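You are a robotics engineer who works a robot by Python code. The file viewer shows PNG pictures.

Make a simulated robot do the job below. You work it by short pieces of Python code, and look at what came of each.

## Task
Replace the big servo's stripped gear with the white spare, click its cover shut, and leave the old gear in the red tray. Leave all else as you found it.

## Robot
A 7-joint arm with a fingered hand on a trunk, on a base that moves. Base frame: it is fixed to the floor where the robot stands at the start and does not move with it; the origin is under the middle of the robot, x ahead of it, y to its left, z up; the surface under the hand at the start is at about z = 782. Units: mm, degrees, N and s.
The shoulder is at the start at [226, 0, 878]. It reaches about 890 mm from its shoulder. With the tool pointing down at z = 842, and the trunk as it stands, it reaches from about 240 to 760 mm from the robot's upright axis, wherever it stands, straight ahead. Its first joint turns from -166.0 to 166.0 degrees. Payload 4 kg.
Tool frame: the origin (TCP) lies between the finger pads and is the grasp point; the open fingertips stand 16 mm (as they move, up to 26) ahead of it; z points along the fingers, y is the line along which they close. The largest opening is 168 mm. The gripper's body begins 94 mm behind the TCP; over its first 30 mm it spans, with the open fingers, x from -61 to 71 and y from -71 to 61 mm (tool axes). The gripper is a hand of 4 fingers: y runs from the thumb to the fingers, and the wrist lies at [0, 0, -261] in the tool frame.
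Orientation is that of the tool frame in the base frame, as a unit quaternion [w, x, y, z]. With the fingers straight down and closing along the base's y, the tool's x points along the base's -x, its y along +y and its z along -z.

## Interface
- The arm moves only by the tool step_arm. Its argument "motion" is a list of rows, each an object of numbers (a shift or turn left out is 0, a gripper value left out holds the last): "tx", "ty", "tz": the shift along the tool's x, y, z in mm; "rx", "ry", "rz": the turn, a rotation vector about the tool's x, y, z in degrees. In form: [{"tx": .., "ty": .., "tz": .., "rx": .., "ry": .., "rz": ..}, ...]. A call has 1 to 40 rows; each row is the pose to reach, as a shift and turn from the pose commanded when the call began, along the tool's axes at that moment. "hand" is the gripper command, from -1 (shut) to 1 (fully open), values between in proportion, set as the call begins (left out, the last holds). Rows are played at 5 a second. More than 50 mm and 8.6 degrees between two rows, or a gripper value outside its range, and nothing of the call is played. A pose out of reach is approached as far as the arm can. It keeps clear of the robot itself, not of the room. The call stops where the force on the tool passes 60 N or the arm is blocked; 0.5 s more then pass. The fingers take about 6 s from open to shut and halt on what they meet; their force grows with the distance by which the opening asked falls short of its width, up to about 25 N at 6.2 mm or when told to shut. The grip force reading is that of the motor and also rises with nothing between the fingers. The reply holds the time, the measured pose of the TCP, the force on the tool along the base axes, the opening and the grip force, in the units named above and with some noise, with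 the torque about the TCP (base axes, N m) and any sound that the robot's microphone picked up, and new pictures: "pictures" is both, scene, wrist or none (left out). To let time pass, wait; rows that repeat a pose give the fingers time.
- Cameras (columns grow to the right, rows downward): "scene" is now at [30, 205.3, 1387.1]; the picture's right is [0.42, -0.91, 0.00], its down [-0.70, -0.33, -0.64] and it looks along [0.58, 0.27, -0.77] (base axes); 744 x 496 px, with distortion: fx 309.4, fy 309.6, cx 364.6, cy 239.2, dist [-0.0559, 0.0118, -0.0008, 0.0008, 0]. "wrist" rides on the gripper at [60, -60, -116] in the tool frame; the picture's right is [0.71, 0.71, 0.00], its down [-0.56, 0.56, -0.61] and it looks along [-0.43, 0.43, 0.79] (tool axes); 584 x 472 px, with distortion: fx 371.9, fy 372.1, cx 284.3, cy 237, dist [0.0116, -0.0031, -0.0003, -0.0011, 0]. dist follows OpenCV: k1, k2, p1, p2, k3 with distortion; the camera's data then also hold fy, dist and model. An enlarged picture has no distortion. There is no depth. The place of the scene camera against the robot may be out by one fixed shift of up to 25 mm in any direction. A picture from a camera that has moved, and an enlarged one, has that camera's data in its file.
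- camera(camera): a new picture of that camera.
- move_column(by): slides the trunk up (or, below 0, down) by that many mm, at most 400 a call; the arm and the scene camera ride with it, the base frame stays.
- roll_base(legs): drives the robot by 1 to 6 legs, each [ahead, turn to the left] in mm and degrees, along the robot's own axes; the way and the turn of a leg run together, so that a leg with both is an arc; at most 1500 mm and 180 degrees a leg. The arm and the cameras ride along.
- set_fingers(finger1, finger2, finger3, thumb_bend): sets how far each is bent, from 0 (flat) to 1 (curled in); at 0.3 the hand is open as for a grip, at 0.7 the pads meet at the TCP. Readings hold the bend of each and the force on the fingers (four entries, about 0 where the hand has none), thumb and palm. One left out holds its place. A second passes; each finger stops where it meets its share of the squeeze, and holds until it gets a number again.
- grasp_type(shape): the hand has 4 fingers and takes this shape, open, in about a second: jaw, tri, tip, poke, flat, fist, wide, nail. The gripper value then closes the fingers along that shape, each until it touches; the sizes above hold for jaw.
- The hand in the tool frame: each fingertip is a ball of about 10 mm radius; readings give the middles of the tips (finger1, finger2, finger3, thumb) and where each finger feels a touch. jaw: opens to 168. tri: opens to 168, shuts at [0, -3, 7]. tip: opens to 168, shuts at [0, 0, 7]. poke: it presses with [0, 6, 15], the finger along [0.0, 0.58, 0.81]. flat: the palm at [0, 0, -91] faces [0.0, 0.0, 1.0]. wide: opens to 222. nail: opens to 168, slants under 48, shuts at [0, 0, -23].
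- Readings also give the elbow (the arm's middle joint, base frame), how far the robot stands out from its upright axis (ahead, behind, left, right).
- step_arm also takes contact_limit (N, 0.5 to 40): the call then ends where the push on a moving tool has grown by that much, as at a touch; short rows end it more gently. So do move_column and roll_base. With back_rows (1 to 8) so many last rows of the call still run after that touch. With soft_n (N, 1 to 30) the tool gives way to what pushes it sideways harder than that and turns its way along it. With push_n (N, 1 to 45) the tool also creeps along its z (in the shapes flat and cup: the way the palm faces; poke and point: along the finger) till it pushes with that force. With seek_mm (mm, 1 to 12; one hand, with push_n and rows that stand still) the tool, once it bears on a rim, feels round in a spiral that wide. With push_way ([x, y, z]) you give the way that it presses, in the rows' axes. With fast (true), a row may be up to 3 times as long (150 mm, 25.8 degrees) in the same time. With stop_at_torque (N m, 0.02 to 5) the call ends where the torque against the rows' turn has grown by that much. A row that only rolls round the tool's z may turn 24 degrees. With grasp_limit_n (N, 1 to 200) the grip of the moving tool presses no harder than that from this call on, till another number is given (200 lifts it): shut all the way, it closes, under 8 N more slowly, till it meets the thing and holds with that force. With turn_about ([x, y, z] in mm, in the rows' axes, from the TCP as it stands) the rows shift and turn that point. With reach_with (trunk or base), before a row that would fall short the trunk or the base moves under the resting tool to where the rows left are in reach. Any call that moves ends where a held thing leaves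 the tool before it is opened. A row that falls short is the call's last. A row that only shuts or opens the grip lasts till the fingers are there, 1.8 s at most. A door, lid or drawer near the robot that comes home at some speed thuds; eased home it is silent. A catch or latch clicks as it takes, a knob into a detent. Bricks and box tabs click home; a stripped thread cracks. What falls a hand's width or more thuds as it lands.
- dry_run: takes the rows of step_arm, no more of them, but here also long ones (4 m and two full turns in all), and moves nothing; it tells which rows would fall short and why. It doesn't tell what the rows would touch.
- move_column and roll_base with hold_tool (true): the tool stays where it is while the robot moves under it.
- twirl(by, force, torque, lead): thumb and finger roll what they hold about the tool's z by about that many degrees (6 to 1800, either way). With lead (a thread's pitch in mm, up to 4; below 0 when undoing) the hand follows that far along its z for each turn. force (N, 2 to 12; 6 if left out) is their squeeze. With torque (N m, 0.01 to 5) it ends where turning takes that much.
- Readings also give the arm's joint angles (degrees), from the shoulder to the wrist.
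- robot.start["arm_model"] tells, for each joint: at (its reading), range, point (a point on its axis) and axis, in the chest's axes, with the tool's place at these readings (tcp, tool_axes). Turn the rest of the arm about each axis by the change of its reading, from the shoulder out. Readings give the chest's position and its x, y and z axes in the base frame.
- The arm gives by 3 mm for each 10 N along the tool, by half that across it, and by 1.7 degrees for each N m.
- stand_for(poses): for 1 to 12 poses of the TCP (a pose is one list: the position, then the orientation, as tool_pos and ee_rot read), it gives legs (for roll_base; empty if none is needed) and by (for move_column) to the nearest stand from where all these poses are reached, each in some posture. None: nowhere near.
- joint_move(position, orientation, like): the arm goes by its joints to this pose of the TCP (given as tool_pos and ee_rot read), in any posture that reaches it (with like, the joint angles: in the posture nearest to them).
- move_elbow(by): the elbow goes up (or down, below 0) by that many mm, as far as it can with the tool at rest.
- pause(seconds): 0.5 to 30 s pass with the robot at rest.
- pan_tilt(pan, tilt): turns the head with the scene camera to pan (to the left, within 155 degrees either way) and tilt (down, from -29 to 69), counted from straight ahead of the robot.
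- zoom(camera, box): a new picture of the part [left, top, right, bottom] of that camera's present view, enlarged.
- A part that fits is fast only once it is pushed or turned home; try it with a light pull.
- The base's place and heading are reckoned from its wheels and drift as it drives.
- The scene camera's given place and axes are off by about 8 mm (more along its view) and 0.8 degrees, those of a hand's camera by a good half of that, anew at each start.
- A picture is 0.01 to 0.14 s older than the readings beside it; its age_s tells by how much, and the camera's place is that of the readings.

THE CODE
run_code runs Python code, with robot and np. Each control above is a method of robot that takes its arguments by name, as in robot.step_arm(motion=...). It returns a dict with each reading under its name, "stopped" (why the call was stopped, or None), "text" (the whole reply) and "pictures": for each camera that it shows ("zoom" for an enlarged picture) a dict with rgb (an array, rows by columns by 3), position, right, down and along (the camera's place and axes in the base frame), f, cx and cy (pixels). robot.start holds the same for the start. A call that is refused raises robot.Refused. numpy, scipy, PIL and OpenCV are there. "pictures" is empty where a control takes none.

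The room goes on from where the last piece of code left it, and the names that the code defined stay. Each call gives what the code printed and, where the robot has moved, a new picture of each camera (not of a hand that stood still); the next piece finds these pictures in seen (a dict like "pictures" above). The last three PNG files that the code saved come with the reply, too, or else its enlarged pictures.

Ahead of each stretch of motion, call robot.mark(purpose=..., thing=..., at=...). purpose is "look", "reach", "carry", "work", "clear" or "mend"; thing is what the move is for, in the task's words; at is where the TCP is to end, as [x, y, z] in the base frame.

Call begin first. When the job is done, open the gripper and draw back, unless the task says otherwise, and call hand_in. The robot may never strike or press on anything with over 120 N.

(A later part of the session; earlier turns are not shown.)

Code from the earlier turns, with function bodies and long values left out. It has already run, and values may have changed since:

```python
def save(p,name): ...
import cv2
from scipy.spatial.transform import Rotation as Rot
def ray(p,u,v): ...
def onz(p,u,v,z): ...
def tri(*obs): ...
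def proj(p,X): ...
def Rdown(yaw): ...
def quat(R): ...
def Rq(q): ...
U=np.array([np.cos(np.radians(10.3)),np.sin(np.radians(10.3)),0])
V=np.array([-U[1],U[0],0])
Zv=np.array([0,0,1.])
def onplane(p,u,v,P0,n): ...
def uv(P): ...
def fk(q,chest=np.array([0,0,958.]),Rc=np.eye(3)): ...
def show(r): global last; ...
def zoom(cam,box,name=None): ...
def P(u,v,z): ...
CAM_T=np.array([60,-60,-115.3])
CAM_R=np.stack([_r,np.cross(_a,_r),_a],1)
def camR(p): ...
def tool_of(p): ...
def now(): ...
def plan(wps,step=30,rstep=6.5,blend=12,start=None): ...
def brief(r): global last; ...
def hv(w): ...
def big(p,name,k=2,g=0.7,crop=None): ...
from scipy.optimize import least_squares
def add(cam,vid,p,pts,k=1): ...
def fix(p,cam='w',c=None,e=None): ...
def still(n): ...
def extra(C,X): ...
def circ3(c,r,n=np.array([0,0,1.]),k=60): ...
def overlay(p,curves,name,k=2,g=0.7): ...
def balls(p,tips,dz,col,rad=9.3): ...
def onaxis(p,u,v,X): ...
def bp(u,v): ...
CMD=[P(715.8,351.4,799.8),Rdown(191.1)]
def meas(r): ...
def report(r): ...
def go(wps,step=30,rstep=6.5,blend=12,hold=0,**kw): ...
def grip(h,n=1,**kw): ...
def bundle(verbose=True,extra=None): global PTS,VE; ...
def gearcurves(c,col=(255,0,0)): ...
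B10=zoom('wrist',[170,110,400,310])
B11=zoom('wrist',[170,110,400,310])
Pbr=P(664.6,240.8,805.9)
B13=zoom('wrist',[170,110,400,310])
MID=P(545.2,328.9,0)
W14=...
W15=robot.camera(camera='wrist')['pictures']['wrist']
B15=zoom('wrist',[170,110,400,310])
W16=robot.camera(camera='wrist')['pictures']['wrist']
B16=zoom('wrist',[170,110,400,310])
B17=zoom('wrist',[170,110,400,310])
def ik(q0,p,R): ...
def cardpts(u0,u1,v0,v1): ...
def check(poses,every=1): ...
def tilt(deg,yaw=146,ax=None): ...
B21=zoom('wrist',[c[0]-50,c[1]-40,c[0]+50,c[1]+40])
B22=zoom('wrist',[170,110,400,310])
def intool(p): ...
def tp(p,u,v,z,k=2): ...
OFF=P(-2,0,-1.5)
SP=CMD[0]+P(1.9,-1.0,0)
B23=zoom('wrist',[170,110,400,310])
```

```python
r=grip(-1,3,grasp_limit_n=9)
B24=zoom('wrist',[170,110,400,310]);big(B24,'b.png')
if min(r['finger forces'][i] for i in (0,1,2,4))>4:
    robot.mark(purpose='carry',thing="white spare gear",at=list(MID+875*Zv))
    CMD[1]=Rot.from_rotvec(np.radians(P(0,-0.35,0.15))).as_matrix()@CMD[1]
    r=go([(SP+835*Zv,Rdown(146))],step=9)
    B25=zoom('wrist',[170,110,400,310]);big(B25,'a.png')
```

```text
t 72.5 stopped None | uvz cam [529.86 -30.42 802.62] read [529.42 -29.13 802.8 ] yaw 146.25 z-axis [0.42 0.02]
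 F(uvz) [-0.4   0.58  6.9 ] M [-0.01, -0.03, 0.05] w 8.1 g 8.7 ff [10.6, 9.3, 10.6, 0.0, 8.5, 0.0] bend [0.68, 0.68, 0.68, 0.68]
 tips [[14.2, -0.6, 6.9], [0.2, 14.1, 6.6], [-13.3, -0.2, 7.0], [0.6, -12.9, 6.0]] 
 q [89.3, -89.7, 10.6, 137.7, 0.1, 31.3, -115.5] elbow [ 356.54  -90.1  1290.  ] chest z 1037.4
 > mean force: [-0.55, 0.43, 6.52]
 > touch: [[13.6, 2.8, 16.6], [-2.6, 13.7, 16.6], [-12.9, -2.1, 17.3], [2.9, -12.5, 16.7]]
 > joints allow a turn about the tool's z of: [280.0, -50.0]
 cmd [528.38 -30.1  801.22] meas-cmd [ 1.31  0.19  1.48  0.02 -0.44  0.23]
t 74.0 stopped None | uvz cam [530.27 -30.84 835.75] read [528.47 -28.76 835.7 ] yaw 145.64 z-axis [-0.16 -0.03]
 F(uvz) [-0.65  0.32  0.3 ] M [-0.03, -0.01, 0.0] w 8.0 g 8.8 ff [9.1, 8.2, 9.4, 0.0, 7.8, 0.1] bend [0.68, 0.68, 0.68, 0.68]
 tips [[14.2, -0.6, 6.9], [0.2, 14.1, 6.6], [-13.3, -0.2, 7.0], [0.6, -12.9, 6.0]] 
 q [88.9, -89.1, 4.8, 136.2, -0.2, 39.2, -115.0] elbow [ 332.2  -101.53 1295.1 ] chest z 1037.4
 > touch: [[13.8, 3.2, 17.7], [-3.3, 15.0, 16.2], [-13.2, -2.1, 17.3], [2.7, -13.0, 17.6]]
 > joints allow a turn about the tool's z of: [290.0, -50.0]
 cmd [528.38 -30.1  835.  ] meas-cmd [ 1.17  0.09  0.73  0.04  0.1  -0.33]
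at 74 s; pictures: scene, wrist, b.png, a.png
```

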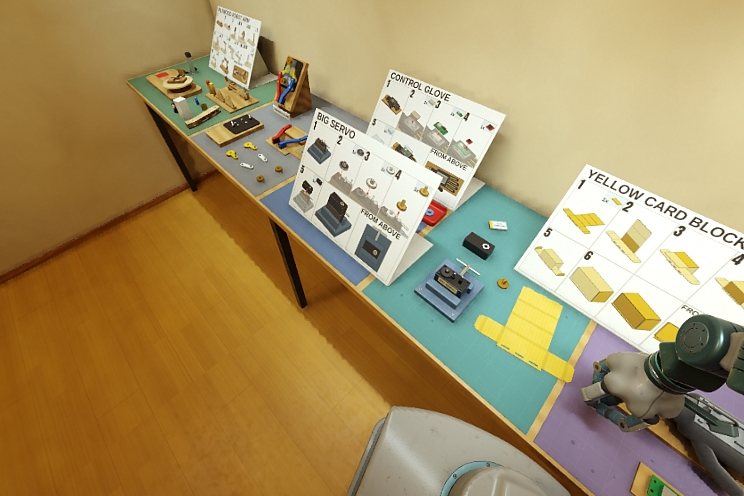

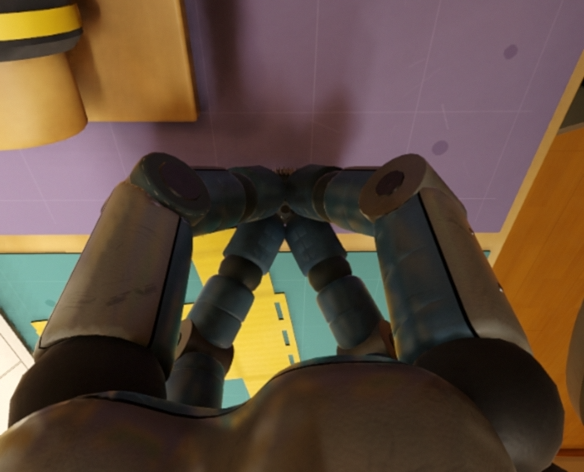

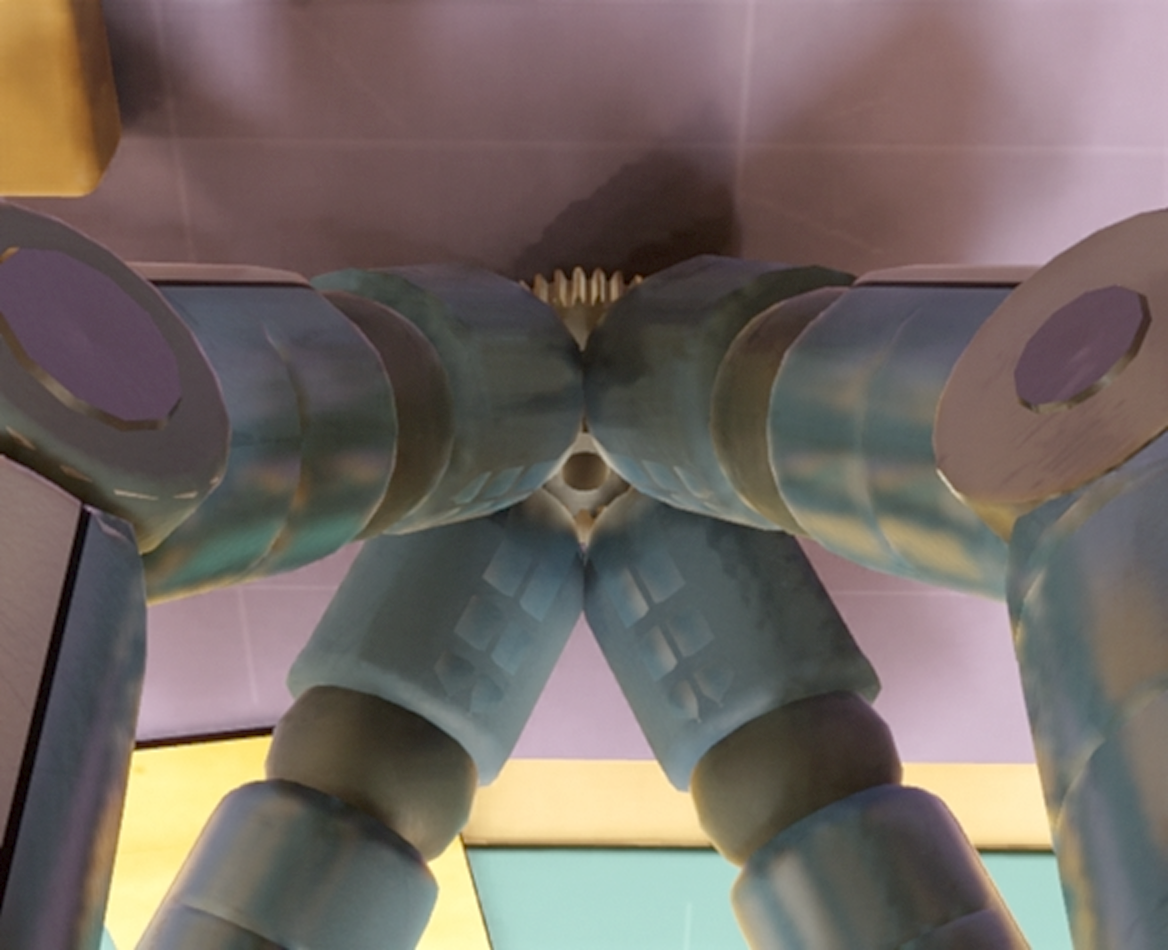

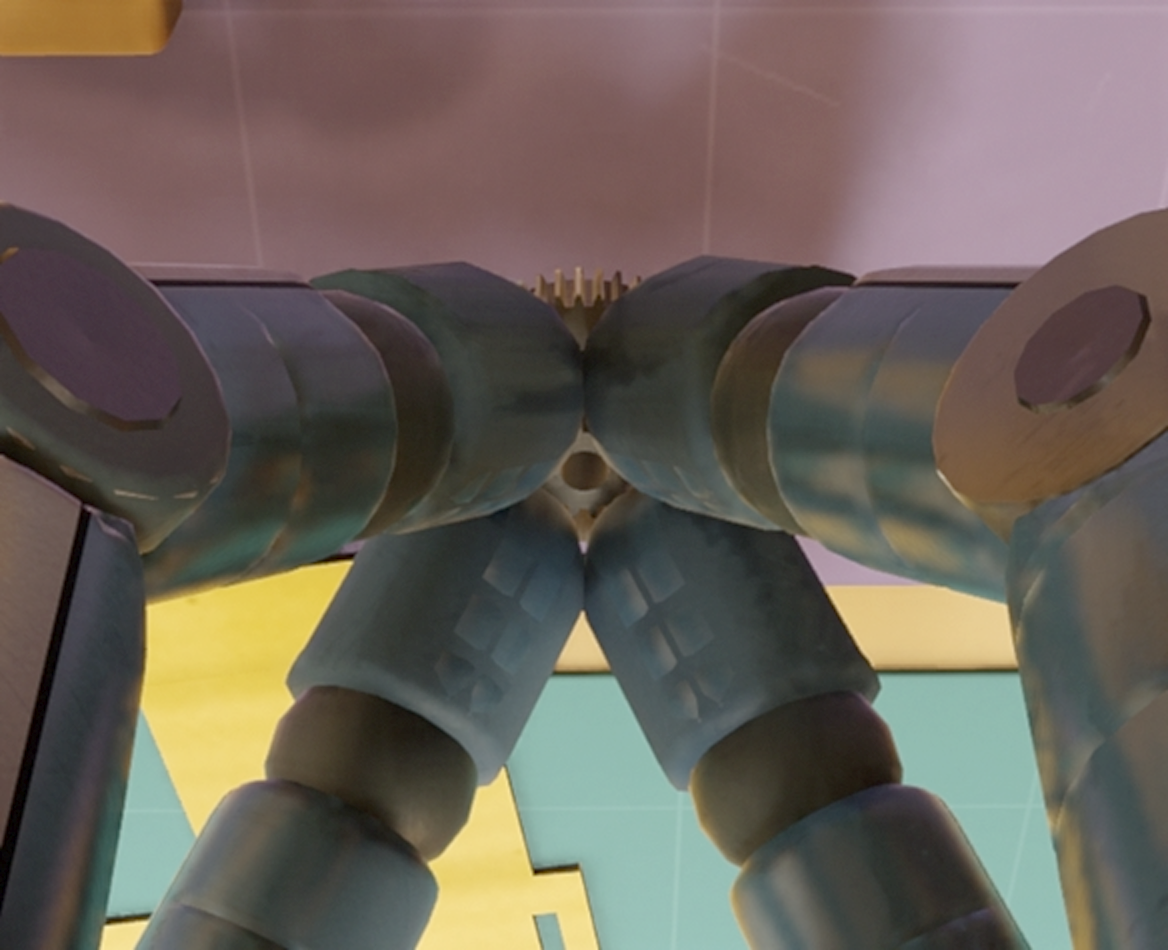

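```python
def gray(p): return cv2.cvtColor(p['rgb'],cv2.COLOR_RGB2GRAY).astype(np.float32)
def patch(p,c,half,res=0.125):
    g=np.arange(-half,half+1e-6,res);a,b=np.meshgrid(g,g)
    X=c+a.reshape(-1,1)*U+b.reshape(-1,1)*V;q=proj(p,X).astype(np.float32).reshape(len(g),len(g),2)
    im=np.log(cv2.remap(gray(p),q[...,0],q[...,1],cv2.INTER_CUBIC).clip(0)+12)
    return cv2.GaussianBlur(im,(0,0),2)-cv2.GaussianBlur(im,(0,0),10)
def match(ref,new,c,half,search=3.5,res=0.125):
    a=patch(ref,c,half+2)[16:-16,16:-16];b=patch(new,c,half+search+2)[16:-16,16:-16]
    m=cv2.matchTemplate(b,a,cv2.TM_CCOEFF_NORMED);j,i=np.unravel_index(m.argmax(),m.shape)
    if not(0<i<m.shape[1]-1 and 0<j<m.shape[0]-1): return np.zeros(2),0
    sub=lambda l,c,r:0.5*(l-r)/(l-2*c+r)
    return np.array([i+sub(*m[j,i-1:i+2]),j+sub(*m[j-1:j+2,i])])*res-search,m.max()
FE=dict(pin=(P(545.3,309.7,872.4),2),tabF=(P(531.3,297.5,849),3.5),tabB=(P(559.3,297.7,849),3.5),cF=(P(526.7,291,846),3),cB=(P(564,291.3,846),3),scr=(PTS['scrR'],6),spot=(P(457,307,782.3),9),rod=(P(625,294,811),5),plB=(P(617,271,797),5),plF=(P(483,270,797),5))
def relpose(ref,new,keys,verbose=True):
    """TCP place in picture 'new' minus that in picture 'ref' (u,v,z), from the fixed things seen in both"""
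    a,b=fix(ref),fix(new);tot=np.zeros(3)
    for it in range(2):
        A=[];y=[];info=[]
        for k in keys:
            c,h=FE[k];s,sc=match(a,b,c,h);d=uv(c-b['position'])
            if sc>0.7: A+=[[-1,0,d[0]/d[2]],[0,-1,d[1]/d[2]]];y+=list(s);info.append((k,round(float(sc),2)))
        A=np.array(A);y=np.array(y);x=least_squares(lambda x:A@x-y,np.zeros(3),loss='soft_l1',f_scale=.1).x
        b=dict(b);b['position']=b['position']+P(*x);tot+=x
    if verbose: print('   ',[(i,e.round(2).tolist()) for i,e in zip(info,(A@x-y).reshape(-1,2))])
    return uv(tool_of(new)[0]-tool_of(ref)[0])+tot
K1=list(FE)
print('W15-W16',relpose(W16,W15,K1));print('W14-W16',relpose(W16,W14,K1));print('B17-B16',relpose(B16,B17,['pin','tabF','tabB']))
CMD[0]=CMD[0]+P(1.2,0,0.8);CMD[1]=Rot.from_rotvec(np.radians(P(0,0.05,-0.2))).as_matrix()@CMD[1]
wps=[(P(535,0,885),Rdown(146),24),(P(548,150,915),None),(P(545.2,300,915),None),(MID+912*Zv,None,20),(MID+899*Zv,None,8)]
rows,poses=plan(wps,step=34,blend=14,start=tuple(CMD))
d=robot.dry_run(motion=rows);print(d['text']);check(poses,6)
```

```text
[(('pin', 0.95), [0.21, 0.11]), (('tabF', 0.93), [0.21, 0.15]), (('tabB', 0.74), [-0.0, 0.14]), (('cF', 0.98), [0.12, 0.11]), (('cB', 0.98), [-0.02, -0.0]), (('scr', 0.96), [0.02, -0.06]), (('spot', 0.93), [-0.02, -0.15]), (('rod', 0.96), [-0.26, -0.18]), (('plB', 0.96), [-0.08, -0.11]), (('plF', 0.99), [-0.14, -0.01])]
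W15-W16 [-0.12 -0.5  -1.04]
    [(('pin', 0.76), [0.01, 0.14]), (('tabF', 0.89), [0.14, 0.09]), (('tabB', 0.77), [0.12, 0.01]), (('cF', 0.98), [0.11, 0.01]), (('cB', 0.91), [-0.09, -0.1]), (('scr', 0.97), [-0.05, 0.01]), (('spot', 0.93), [-0.02, -0.02]), (('rod', 0.98), [-0.04, -0.01]), (('plB', 0.94), [-0.1, -0.15]), (('plF', 0.98), [-0.02, 0.01])]
W14-W16 [-0.33 -0.38 18.67]
    [(('pin', 0.94), [0.0, 0.0])]
B17-B16 [-0.08  0.67  6.86]
every row is in reach
fingertips at the last pose, as now bent (base frame): [[469.0, 410.0, 892.0], [465.0, 429.0, 892.0], [484.0, 432.0, 892.0], [487.0, 414.0, 893.0]]
[530. -26. 843.] [  89.  -89.    4.  136.   -0.   40. -115.] 0.0 {'upper': 'y515', 'fore': 'y401', 'w': 'y333', 'neck': 'y277', 'hand': 'y215', 'cam': 'y259'}
[545. 112. 907.] [ 73. -96.   3. 121.  -0.  56. -93.] 0.0 {'upper': 'y480', 'fore': 'y414', 'w': 'y353', 'neck': 'y297', 'hand': 'y234', 'cam': 'y279'}
[545. 301. 915.] [ 49. -91.  19.  98.  -0.  63. -73.] 0.0 {'upper': 'y442', 'fore': 's275', 'w': 's202', 'neck': 's156', 'hand': 's144', 'cam': 's233'}
[545. 329. 899.] [ 46. -90.  23.  95.  -0.  61. -71.] 0.0 {'upper': 'y438', 'fore': 's246', 'w': 's172', 'neck': 's127', 'hand': 's117', 'cam': 's204'}
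at 74 s; pictures: scene, wrist
```

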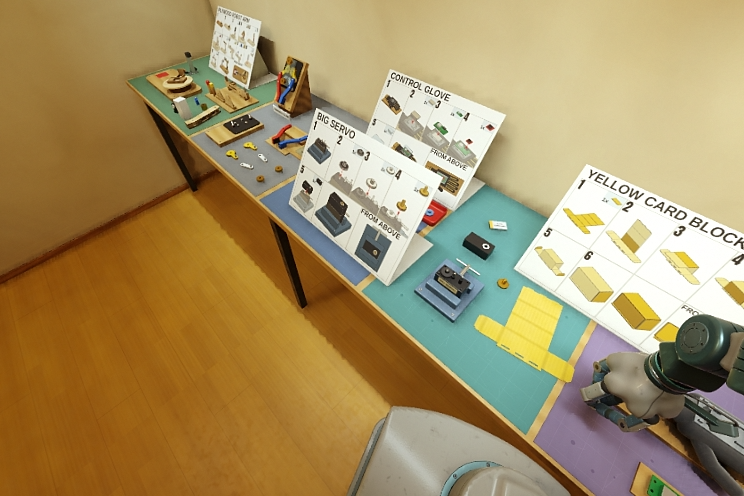

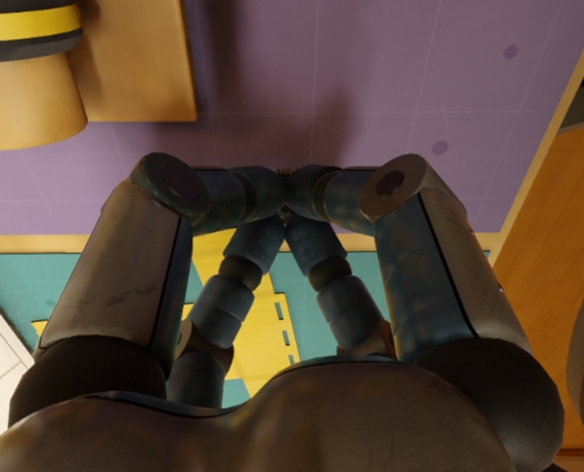

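```python
def relpose(ref,new,keys,pt=(0,0,22),verbose=True,thr=0.7):
    """place of the tool point pt in picture 'new' minus that in 'ref' (u,v,z), and the turn between them"""
    a=fix(ref);e=np.zeros(6)
    for it in range(2):
        b=fix(new,e=e);X=[];px=[];info=[]
        for k in keys:
            c,h=FE[k];s,sc=match(a,b,c,h)
            if sc>thr: X.append(c);px.append(proj(b,c+P(*s,0))[0]);info.append((k,round(float(sc),2)))
        X=np.array(X);px=np.array(px);sg=0.12*new['f']/372
        s=least_squares(lambda e:np.r_[((proj(fix(new,e=e),X)-px)/sg).ravel(),e/[.9,.9,.9,.09,.09,.09]],e,loss='soft_l1',f_scale=1.5);e=s.x
    if verbose: print('   ',[(i,x.round(1).tolist()) for i,x in zip(info,s.fun[:-6].reshape(-1,2))],e)
    p0,R0=tool_of(ref);p1,R1=tool_of(fix(new,c=np.zeros(6),e=e))
    return np.r_[uv(p1+R1@pt-p0-R0@pt),uv(np.degrees(Rot.from_matrix(R1@R0.T).as_rotvec()))]
print('W15-W16',relpose(W16,W15,K1));print('W14-W16',relpose(W16,W14,K1))
r=go(wps,step=34,blend=14,hold=2)
W26=robot.camera(camera='wrist')['pictures']['wrist']
B26=zoom('wrist',[170,110,400,310]);big(B26,'a.png')
print('now-W16',relpose(W16,W26,K1));print('now-W14',relpose(W14,W26,K1))
```

```text
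[(('pin', 0.95), [-1.1, -0.0]), (('tabF', 0.92), [-1.9, 0.8]), (('tabB', 0.74), [1.5, 1.4]), (('cF', 0.98), [-0.3, -0.0]), (('cB', 0.97), [1.5, -1.7]), (('scr', 0.97), [-0.3, -0.2]), (('spot', 0.93), [0.1, -0.2]), (('rod', 0.96), [0.7, -0.6]), (('plB', 0.96), [-1.4, 0.5]), (('plF', 0.99), [1.0, -0.1])] [ 1.17  0.75  0.87 -0.3   0.09 -0.01]
W15-W16 [ 0.06 -0.15 -1.45 -0.08  0.02 -0.01]
    [(('pin', 0.76), [1.1, 1.9]), (('tabF', 0.89), [-1.7, 1.0]), (('tabB', 0.77), [-1.6, -0.0]), (('cF', 0.98), [-1.1, -0.8]), (('cB', 0.91), [1.9, -2.0]), (('scr', 0.98), [0.4, 0.0]), (('spot', 0.93), [-0.0, -0.4]), (('rod', 0.98), [-0.2, 1.5]), (('plB', 0.94), [1.4, -1.4]), (('plF', 0.98), [-0.1, 0.1])] [ 1.04  1.61 -0.78 -0.09  0.05 -0.04]
W14-W16 [-0.22 -0.24 18.54  0.01  0.02 -0.03]
t 77.9 stopped None | uvz cam [544.46 329.08 899.26] read [543.88 330.07 899.9 ] yaw 146.12 z-axis [-0.03  0.04]
 F(uvz) [-0.49  0.09 -0.1 ] M [0.04, -0.01, 0.02] w 8.0 g 9.2 ff [9.1, 8.0, 8.8, 0.0, 7.8, 0.0] bend [0.68, 0.68, 0.68, 0.68]
 tips [[14.2, -0.6, 6.9], [-0.1, 12.6, 6.8], [-13.3, -0.2, 7.0], [0.6, -12.9, 6.0]] 
 q [46.9, -91.4, 24.2, 93.4, -0.1, 62.3, -71.2] elbow [ 428.08   82.69 1260.9 ] chest z 1037.3
 > mean force: [-0.04, -0.02, -0.42]
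 > touch: [[13.6, 3.4, 17.3], [-3.0, 14.1, 16.9], [-12.8, -3.2, 17.1], [3.5, -12.9, 17.1]]
 > joints allow a turn about the tool's z of: [240.0, -100.0]
 cmd [545.2 328.9 899. ] meas-cmd [-0.97  0.58  0.52  0.07  0.03  0.16]
    [(('pin', 0.87), [-12.9, -7.0]), (('tabB', 0.87), [0.0, 1.5]), (('cF', 0.83), [-0.1, -2.6]), (('cB', 0.91), [1.2, 1.2]), (('scr', 0.97), [1.3, 1.3]), (('spot', 0.92), [-0.3, -0.6]), (('rod', 0.92), [0.3, 1.4]), (('plB', 0.95), [-1.0, -1.0]), (('plF', 0.98), [0.6, 0.3])] [ 1.51 -0.54  1.17  0.03  0.09  0.02]
now-W16 [-0.83 -0.31 25.68  0.28 -0.02  0.27]
    [(('pin', 0.88), [2.3, -8.3]), (('tabB', 0.74), [-0.6, 1.4]), (('cF', 0.81), [-0.2, -2.0]), (('cB', 0.96), [-1.5, 2.5]), (('scr', 0.98), [0.5, 0.8]), (('spot', 0.91), [0.2, -0.2]), (('rod', 0.93), [-0.5, -0.2]), (('plB', 0.94), [0.2, -0.1]), (('plF', 0.98), [0.1, 0.3])] [ 0.22 -2.02  1.94  0.09 -0.01  0.04]
now-W14 [-0.7  -0.01  7.08  0.23 -0.09  0.29]
at 78 s; pictures: scene, wrist, a.png
```

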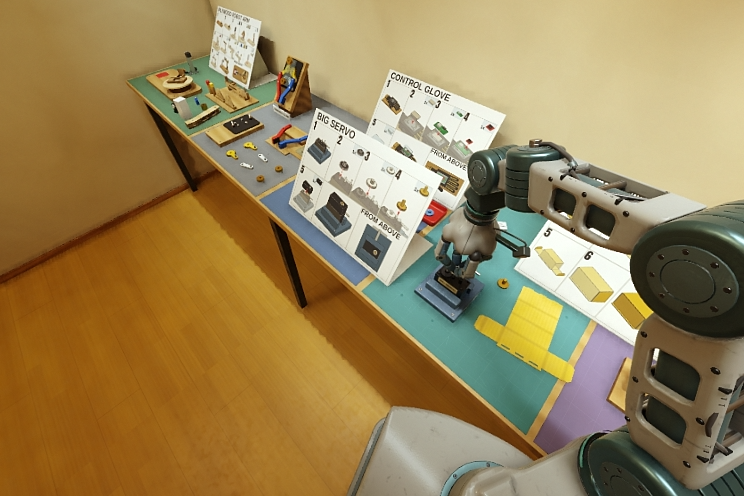

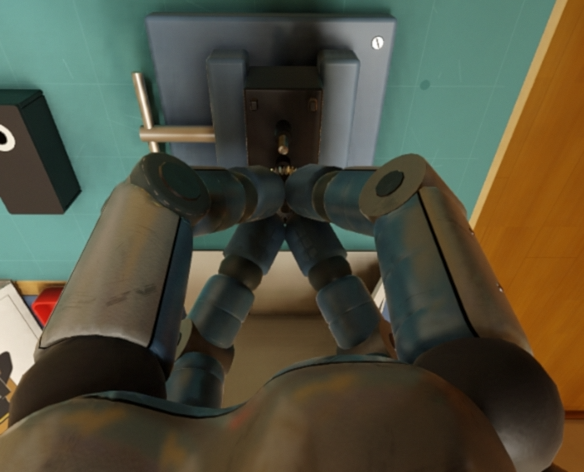

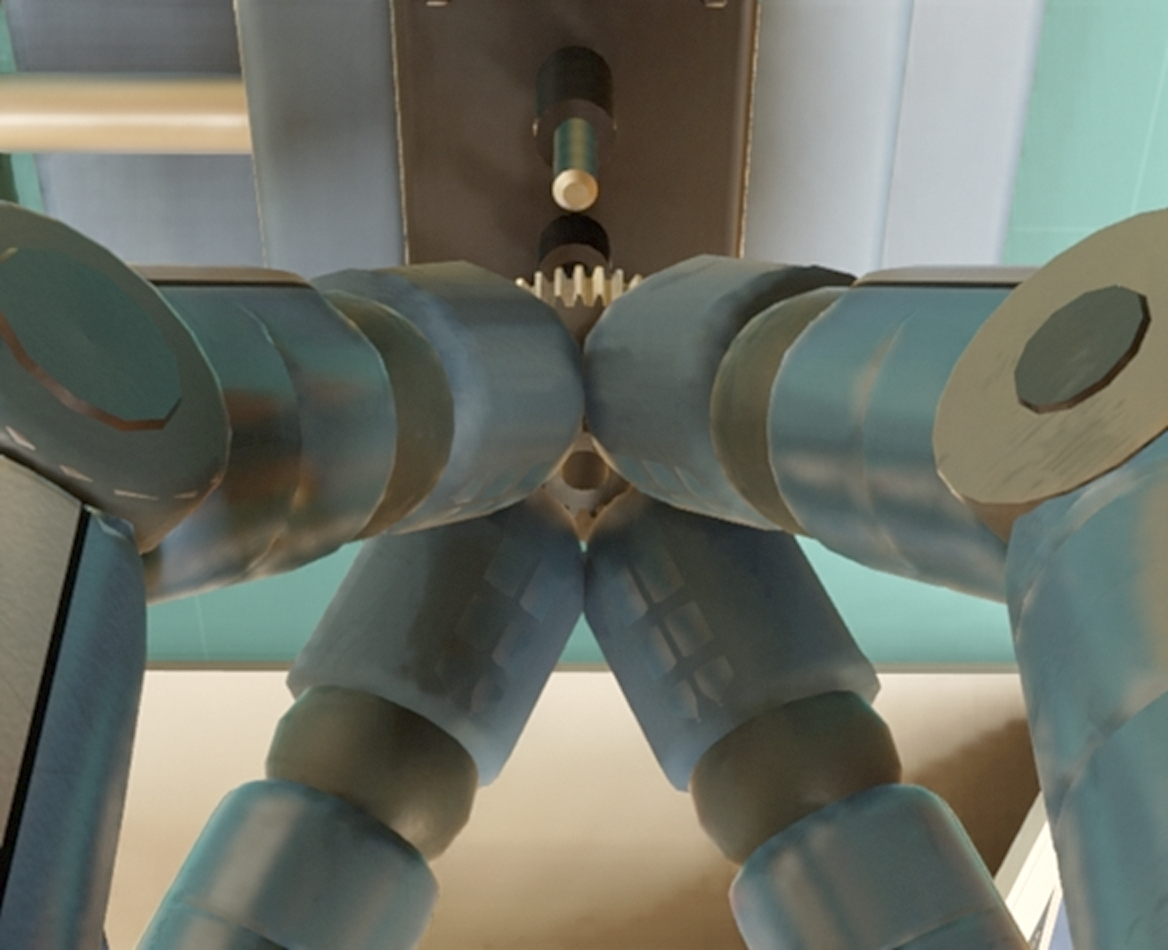

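```python
r=go([(CMD[0]+P(0.9,0.3,-11.6),None)],step=5,hold=1)
W27=robot.camera(camera='wrist')['pictures']['wrist']
B27=zoom('wrist',[170,110,400,310]);big(B27,'a.png')
print('now-W16',relpose(W16,W27,K1));print('now-W14',relpose(W14,W27,K1))
```

```text
t 79.3 stopped None | uvz cam [546.02 327.98 887.55] read [546.15 329.15 887.7 ] yaw 146.11 z-axis [-0.03  0.03]
 F(uvz) [-0.06  0.21  0.1 ] M [0.0, 0.02, 0.0] w 8.0 g 8.6 ff [9.3, 7.9, 8.8, 0.0, 7.9, 0.1] bend [0.68, 0.68, 0.68, 0.68]
 tips [[14.2, -0.6, 6.9], [-0.1, 12.6, 6.8], [-13.3, -0.2, 7.0], [0.6, -12.9, 6.0]] 
 q [47.1, -91.4, 25.4, 94.3, -0.1, 60.3, -71.3] elbow [ 430.79   89.21 1257.7 ] chest z 1037.3
 > touch: [[14.0, 3.6, 16.7], [-3.1, 13.7, 16.4], [-13.4, -3.0, 16.3], [3.3, -14.0, 17.4]]
 > joints allow a turn about the tool's z of: [240.0, -100.0]
 cmd [546.1 329.2 887.4] meas-cmd [-0.03 -0.75  0.21  0.07  0.03  0.16]
    [(('cF', 0.71), [0.2, -1.8]), (('cB', 0.82), [-3.5, 0.6]), (('scr', 0.95), [-0.2, 0.3]), (('spot', 0.93), [-0.4, -1.2]), (('rod', 0.98), [0.4, 0.7]), (('plB', 0.94), [0.2, -0.6]), (('plF', 0.97), [2.2, 1.7])] [ 0.75  0.26  0.49 -0.    0.13  0.01]
now-W16 [ 0.03 -0.55 13.26  0.25  0.02  0.25]
    [(('cB', 0.88), [-1.5, 0.3]), (('scr', 0.96), [0.5, -0.5]), (('spot', 0.91), [-0.4, -0.4]), (('rod', 0.97), [0.9, -0.7]), (('plB', 0.95), [-0.4, 0.6]), (('plF', 0.98), [0.8, 0.5])] [ 0.23 -0.57  1.37 -0.1   0.19  0.05]
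now-W14 [ 0.56 -0.07 -5.43  0.06  0.14  0.29]
at 79 s; pictures: scene, wrist, a.png
```

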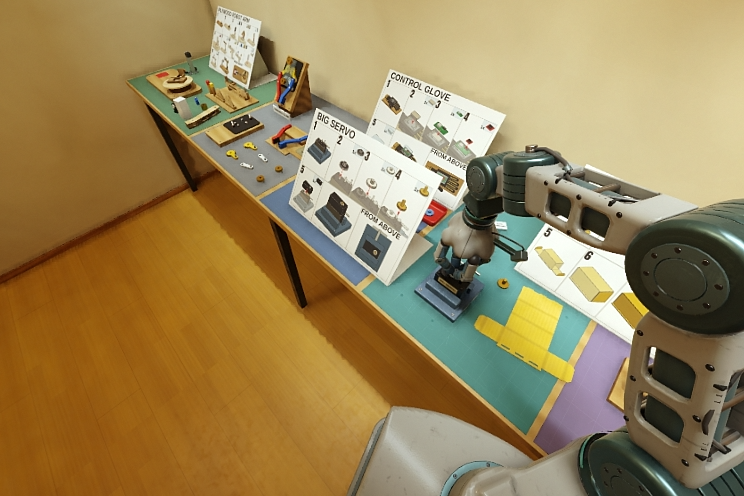

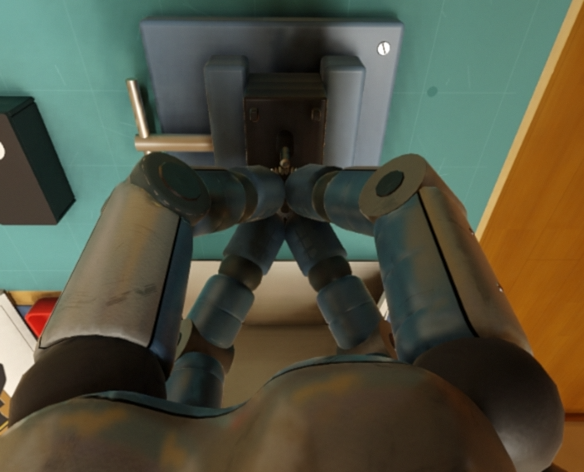

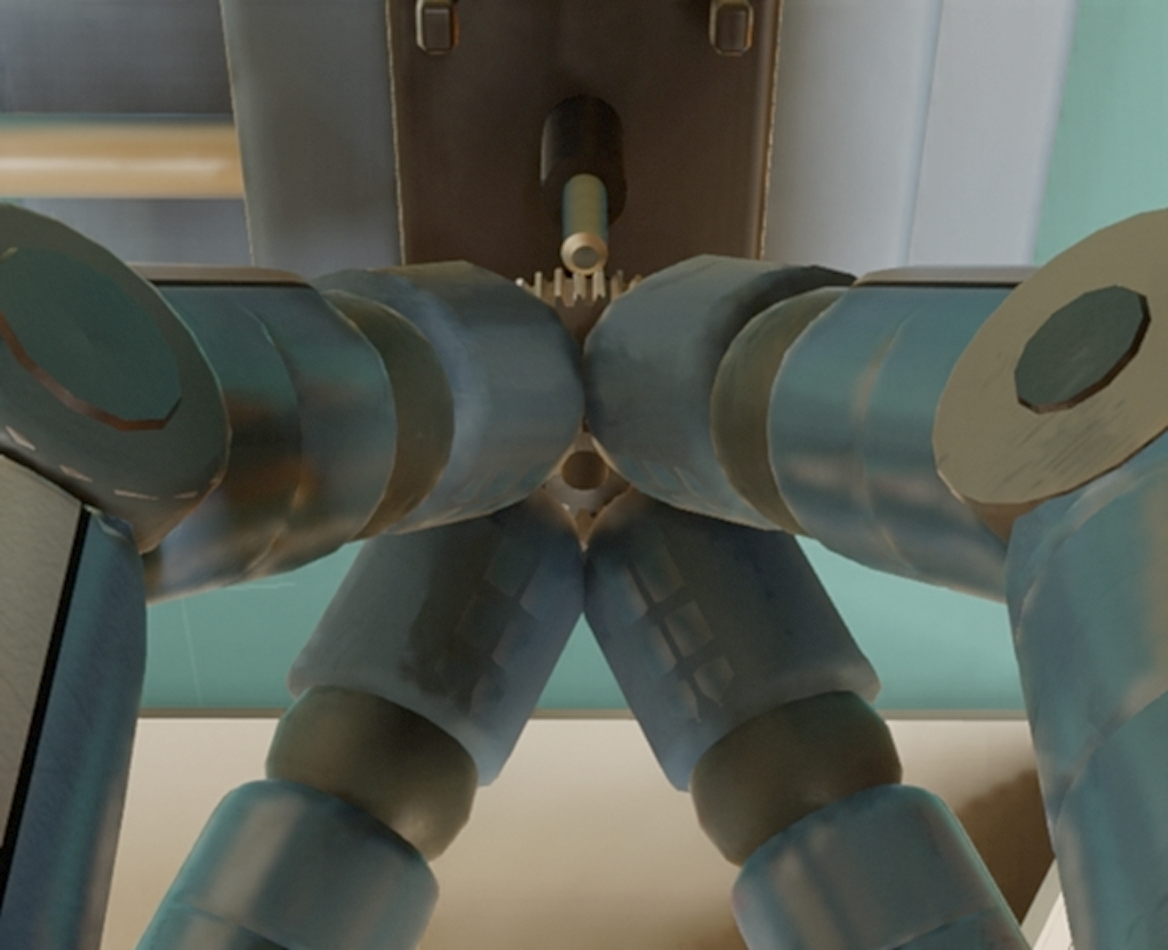

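```python
robot.mark(purpose='work',thing="white spare gear onto the middle pin",at=list(MID+874.5*Zv))
c=CMD[0].copy()
r=go([(c+P(-0.1,0.4,-1.5),None),(c+P(-0.1,0.4,-17),None)],step=1.5,blend=0,contact_limit=4)
W28=robot.camera(camera='wrist')['pictures']['wrist']
B28=zoom('wrist',[170,110,400,310]);big(B28,'a.png')
print('now-W16',relpose(W16,W28,K1))
```

```text
t 82.5 stopped stopped in row 13: the force on the tool changed by as much as was asked; the commanded pose now lies on the row's line, as far along as the tool got | uvz cam [545.81 328.75 875.  ] read [544.8  328.99 874.4 ] yaw 146.15 z-axis [-0.03  0.  ]
 F(uvz) [ 0.51 -1.11  0.7 ] M [-0.02, -0.01, -0.04] w 8.0 g 8.8 ff [9.2, 8.0, 9.2, 0.0, 8.1, 0.0] bend [0.68, 0.68, 0.68, 0.68]
 tips [[14.2, -0.6, 6.9], [-0.1, 12.6, 6.8], [-13.3, -0.2, 7.0], [0.6, -12.9, 6.0]] 
 q [50.4, -94.7, 28.6, 92.1, -0.1, 59.2, -71.3] elbow [ 433.15   88.78 1251.7 ] chest z 1037.7
 > touch: [[14.2, 2.4, 17.6], [-2.5, 14.0, 16.8], [-13.0, -2.8, 17.4], [3.0, -12.7, 16.4]]
 > joints allow a turn about the tool's z of: [240.0, -100.0]
 > stopped in row 13: the force on the tool changed by as much as was asked; the commanded pose now lies on the row's line, as far along as the tool got
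 cmd [546.   329.6  874.76] meas-cmd [-0.59 -0.76  0.    0.06  0.03  0.18]
    [(('pin', 0.96), [-0.0, 0.0]), (('scr', 0.97), [-0.5, 0.2]), (('spot', 0.94), [0.5, -0.2]), (('rod', 0.97), [0.2, 0.4]), (('plB', 0.96), [-0.0, -0.7]), (('plF', 0.99), [-0.0, 0.3])] [ 0.49  0.23 -0.02 -0.02  0.02 -0.04]
now-W16 [-0.11  0.14  0.15  0.18 -0.09  0.24]
at 82 s; pictures: scene, wrist, a.png
```

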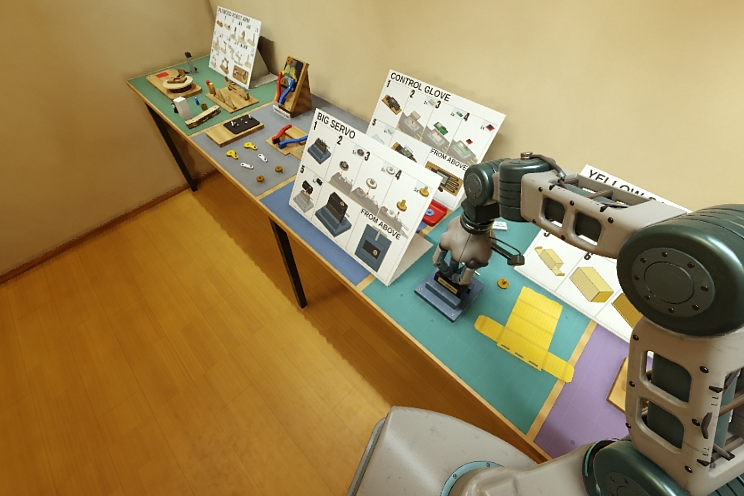

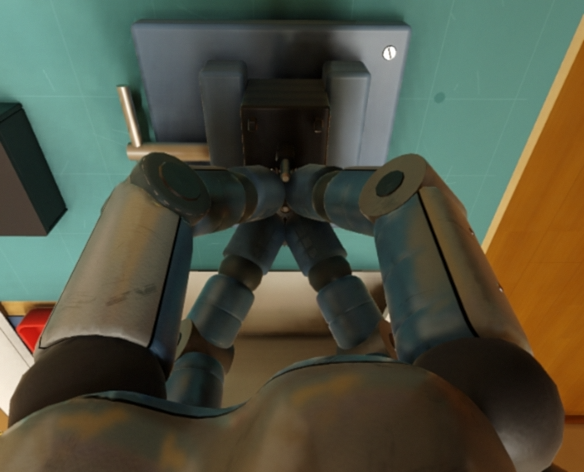

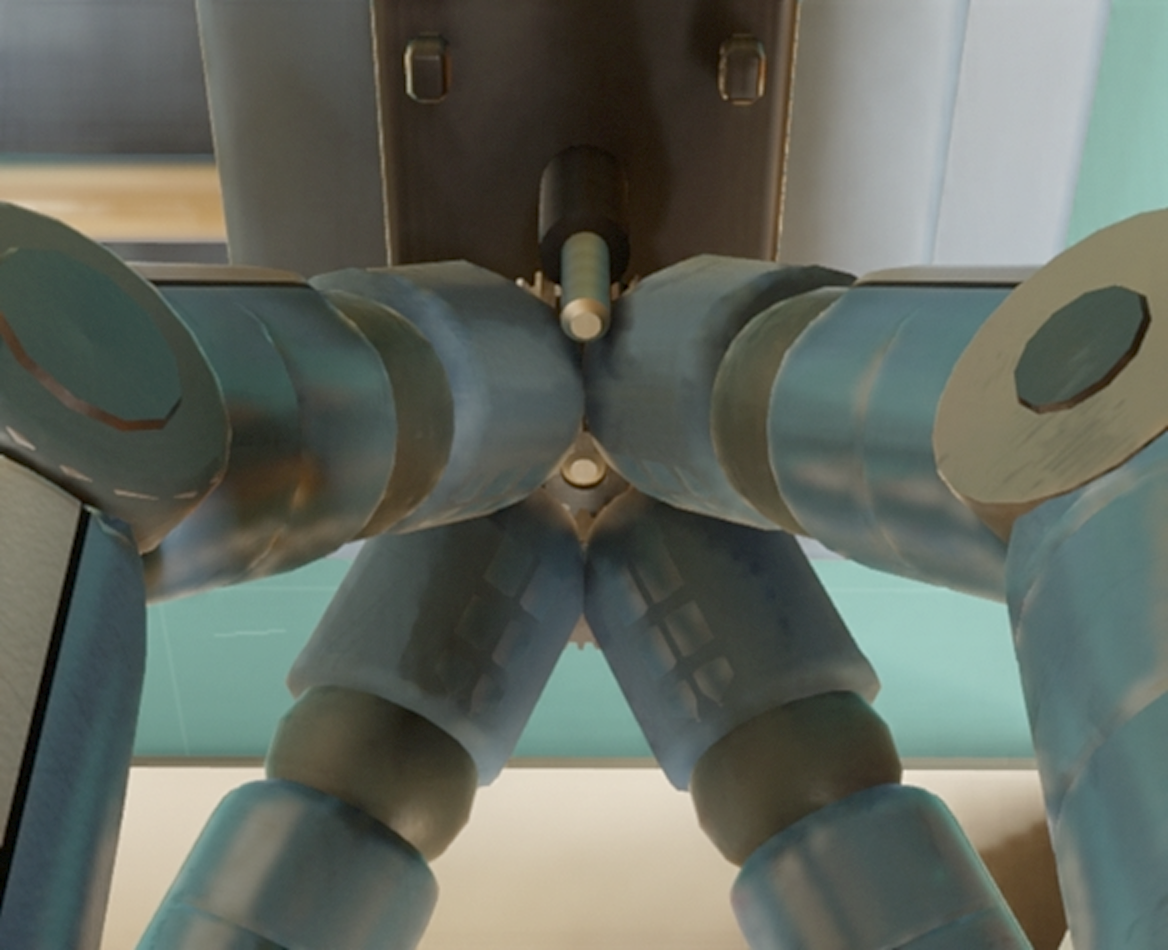

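```python
CMD[0]=CMD[0]+P(-0.5,-0.5,0)
robot.mark(purpose='clear',thing="white spare gear",at=list(MID+905*Zv))
r=grip(hv(17))
B29=zoom('wrist',[170,110,400,310]);big(B29,'b.png')
if max(r['finger forces'])<1:
    robot.mark(purpose='reach',thing="brass output gear",at=list(Pbr))
    wps=[(CMD[0]+32*Zv,None,12),(P(580,305,910),None),(Pbr+70*Zv,None),(Pbr+24*Zv,None,16)]
    rows,poses=plan(wps,step=28,blend=10,start=tuple(CMD));check(poses,20)
    r=go(wps,step=28,blend=10,hold=1)
    W30=robot.camera(camera='wrist')['pictures']['wrist']
    B30=zoom('wrist',[170,110,400,310]);big(B30,'a.png')
    C30=zoom('scene',[420,240,500,310]);big(C30,'c.png',k=4,crop=[190,150,470,390])
```

```text
t 83.3 stopped None | uvz cam [545.88 328.75 874.82] read [544.8  328.99 874.2 ] yaw 146.15 z-axis [-0.04  0.01]
 F(uvz) [ 0.5 -0.6 -0.3] M [-0.02, 0.02, 0.0] w 16.3 g 0.0 ff [0.0, 0.0, 0.0, 0.0, 0.0, 0.0] bend [0.66, 0.66, 0.66, 0.66]
 tips [[17.1, -0.5, 6.9], [-0.1, 18.6, 7.2], [-17.2, 0.8, 6.5], [-0.7, -17.9, 6.6]] 
 q [50.4, -94.7, 28.6, 92.1, -0.1, 59.2, -71.3] elbow [ 433.15   88.78 1251.7 ] chest z 1037.8
 > mean force: [0.18, 0.0, -0.02]
 > joints allow a turn about the tool's z of: [240.0, -100.0]
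 cmd [545.5  329.1  874.76] meas-cmd [-0.05 -0.25 -0.19  0.06  0.04  0.18]
[546. 329. 879.] [ 51. -95.  28.  92.  -0.  60. -71.] 0.0 {'upper': 'y444', 'fore': 's234', 'w': 's160', 'neck': 's123', 'hand': 's116', 'cam': 's203'}
[665. 241. 830.] [ 58. -82.  37.  89.  -0.  55. -91.] 0.0 {'upper': 'y436', 'fore': 's263', 'w': 'y211', 'neck': 'y155', 'hand': 'y91', 'cam': 'y136'}
t 86.5 stopped None | uvz cam [664.63 241.53 829.32] read [663.56 241.95 830.2 ] yaw 146.17 z-axis [-0.01  0.02]
 F(uvz) [-0.22  0.45  0.3 ] M [0.01, -0.01, -0.02] w 16.3 g 0.0 ff [0.1, 0.0, 0.0, 0.0, 0.1, 0.0] bend [0.66, 0.66, 0.66, 0.66]
 tips [[17.1, -0.5, 6.9], [-0.1, 18.6, 7.2], [-17.2, 0.8, 6.5], [-0.7, -17.9, 6.6]] 
 q [57.4, -82.1, 36.8, 88.6, -0.1, 54.6, -91.0] elbow [ 481.86   63.16 1225.2 ] chest z 1039.0
 > joints allow a turn about the tool's z of: [260.0, -80.0]
 cmd [664.6 240.8 829.9] meas-cmd [-0.4   0.9  -0.23  0.06  0.02  0.19]
at 86 s; pictures: scene, wrist, b.png, a.png, c.png
```

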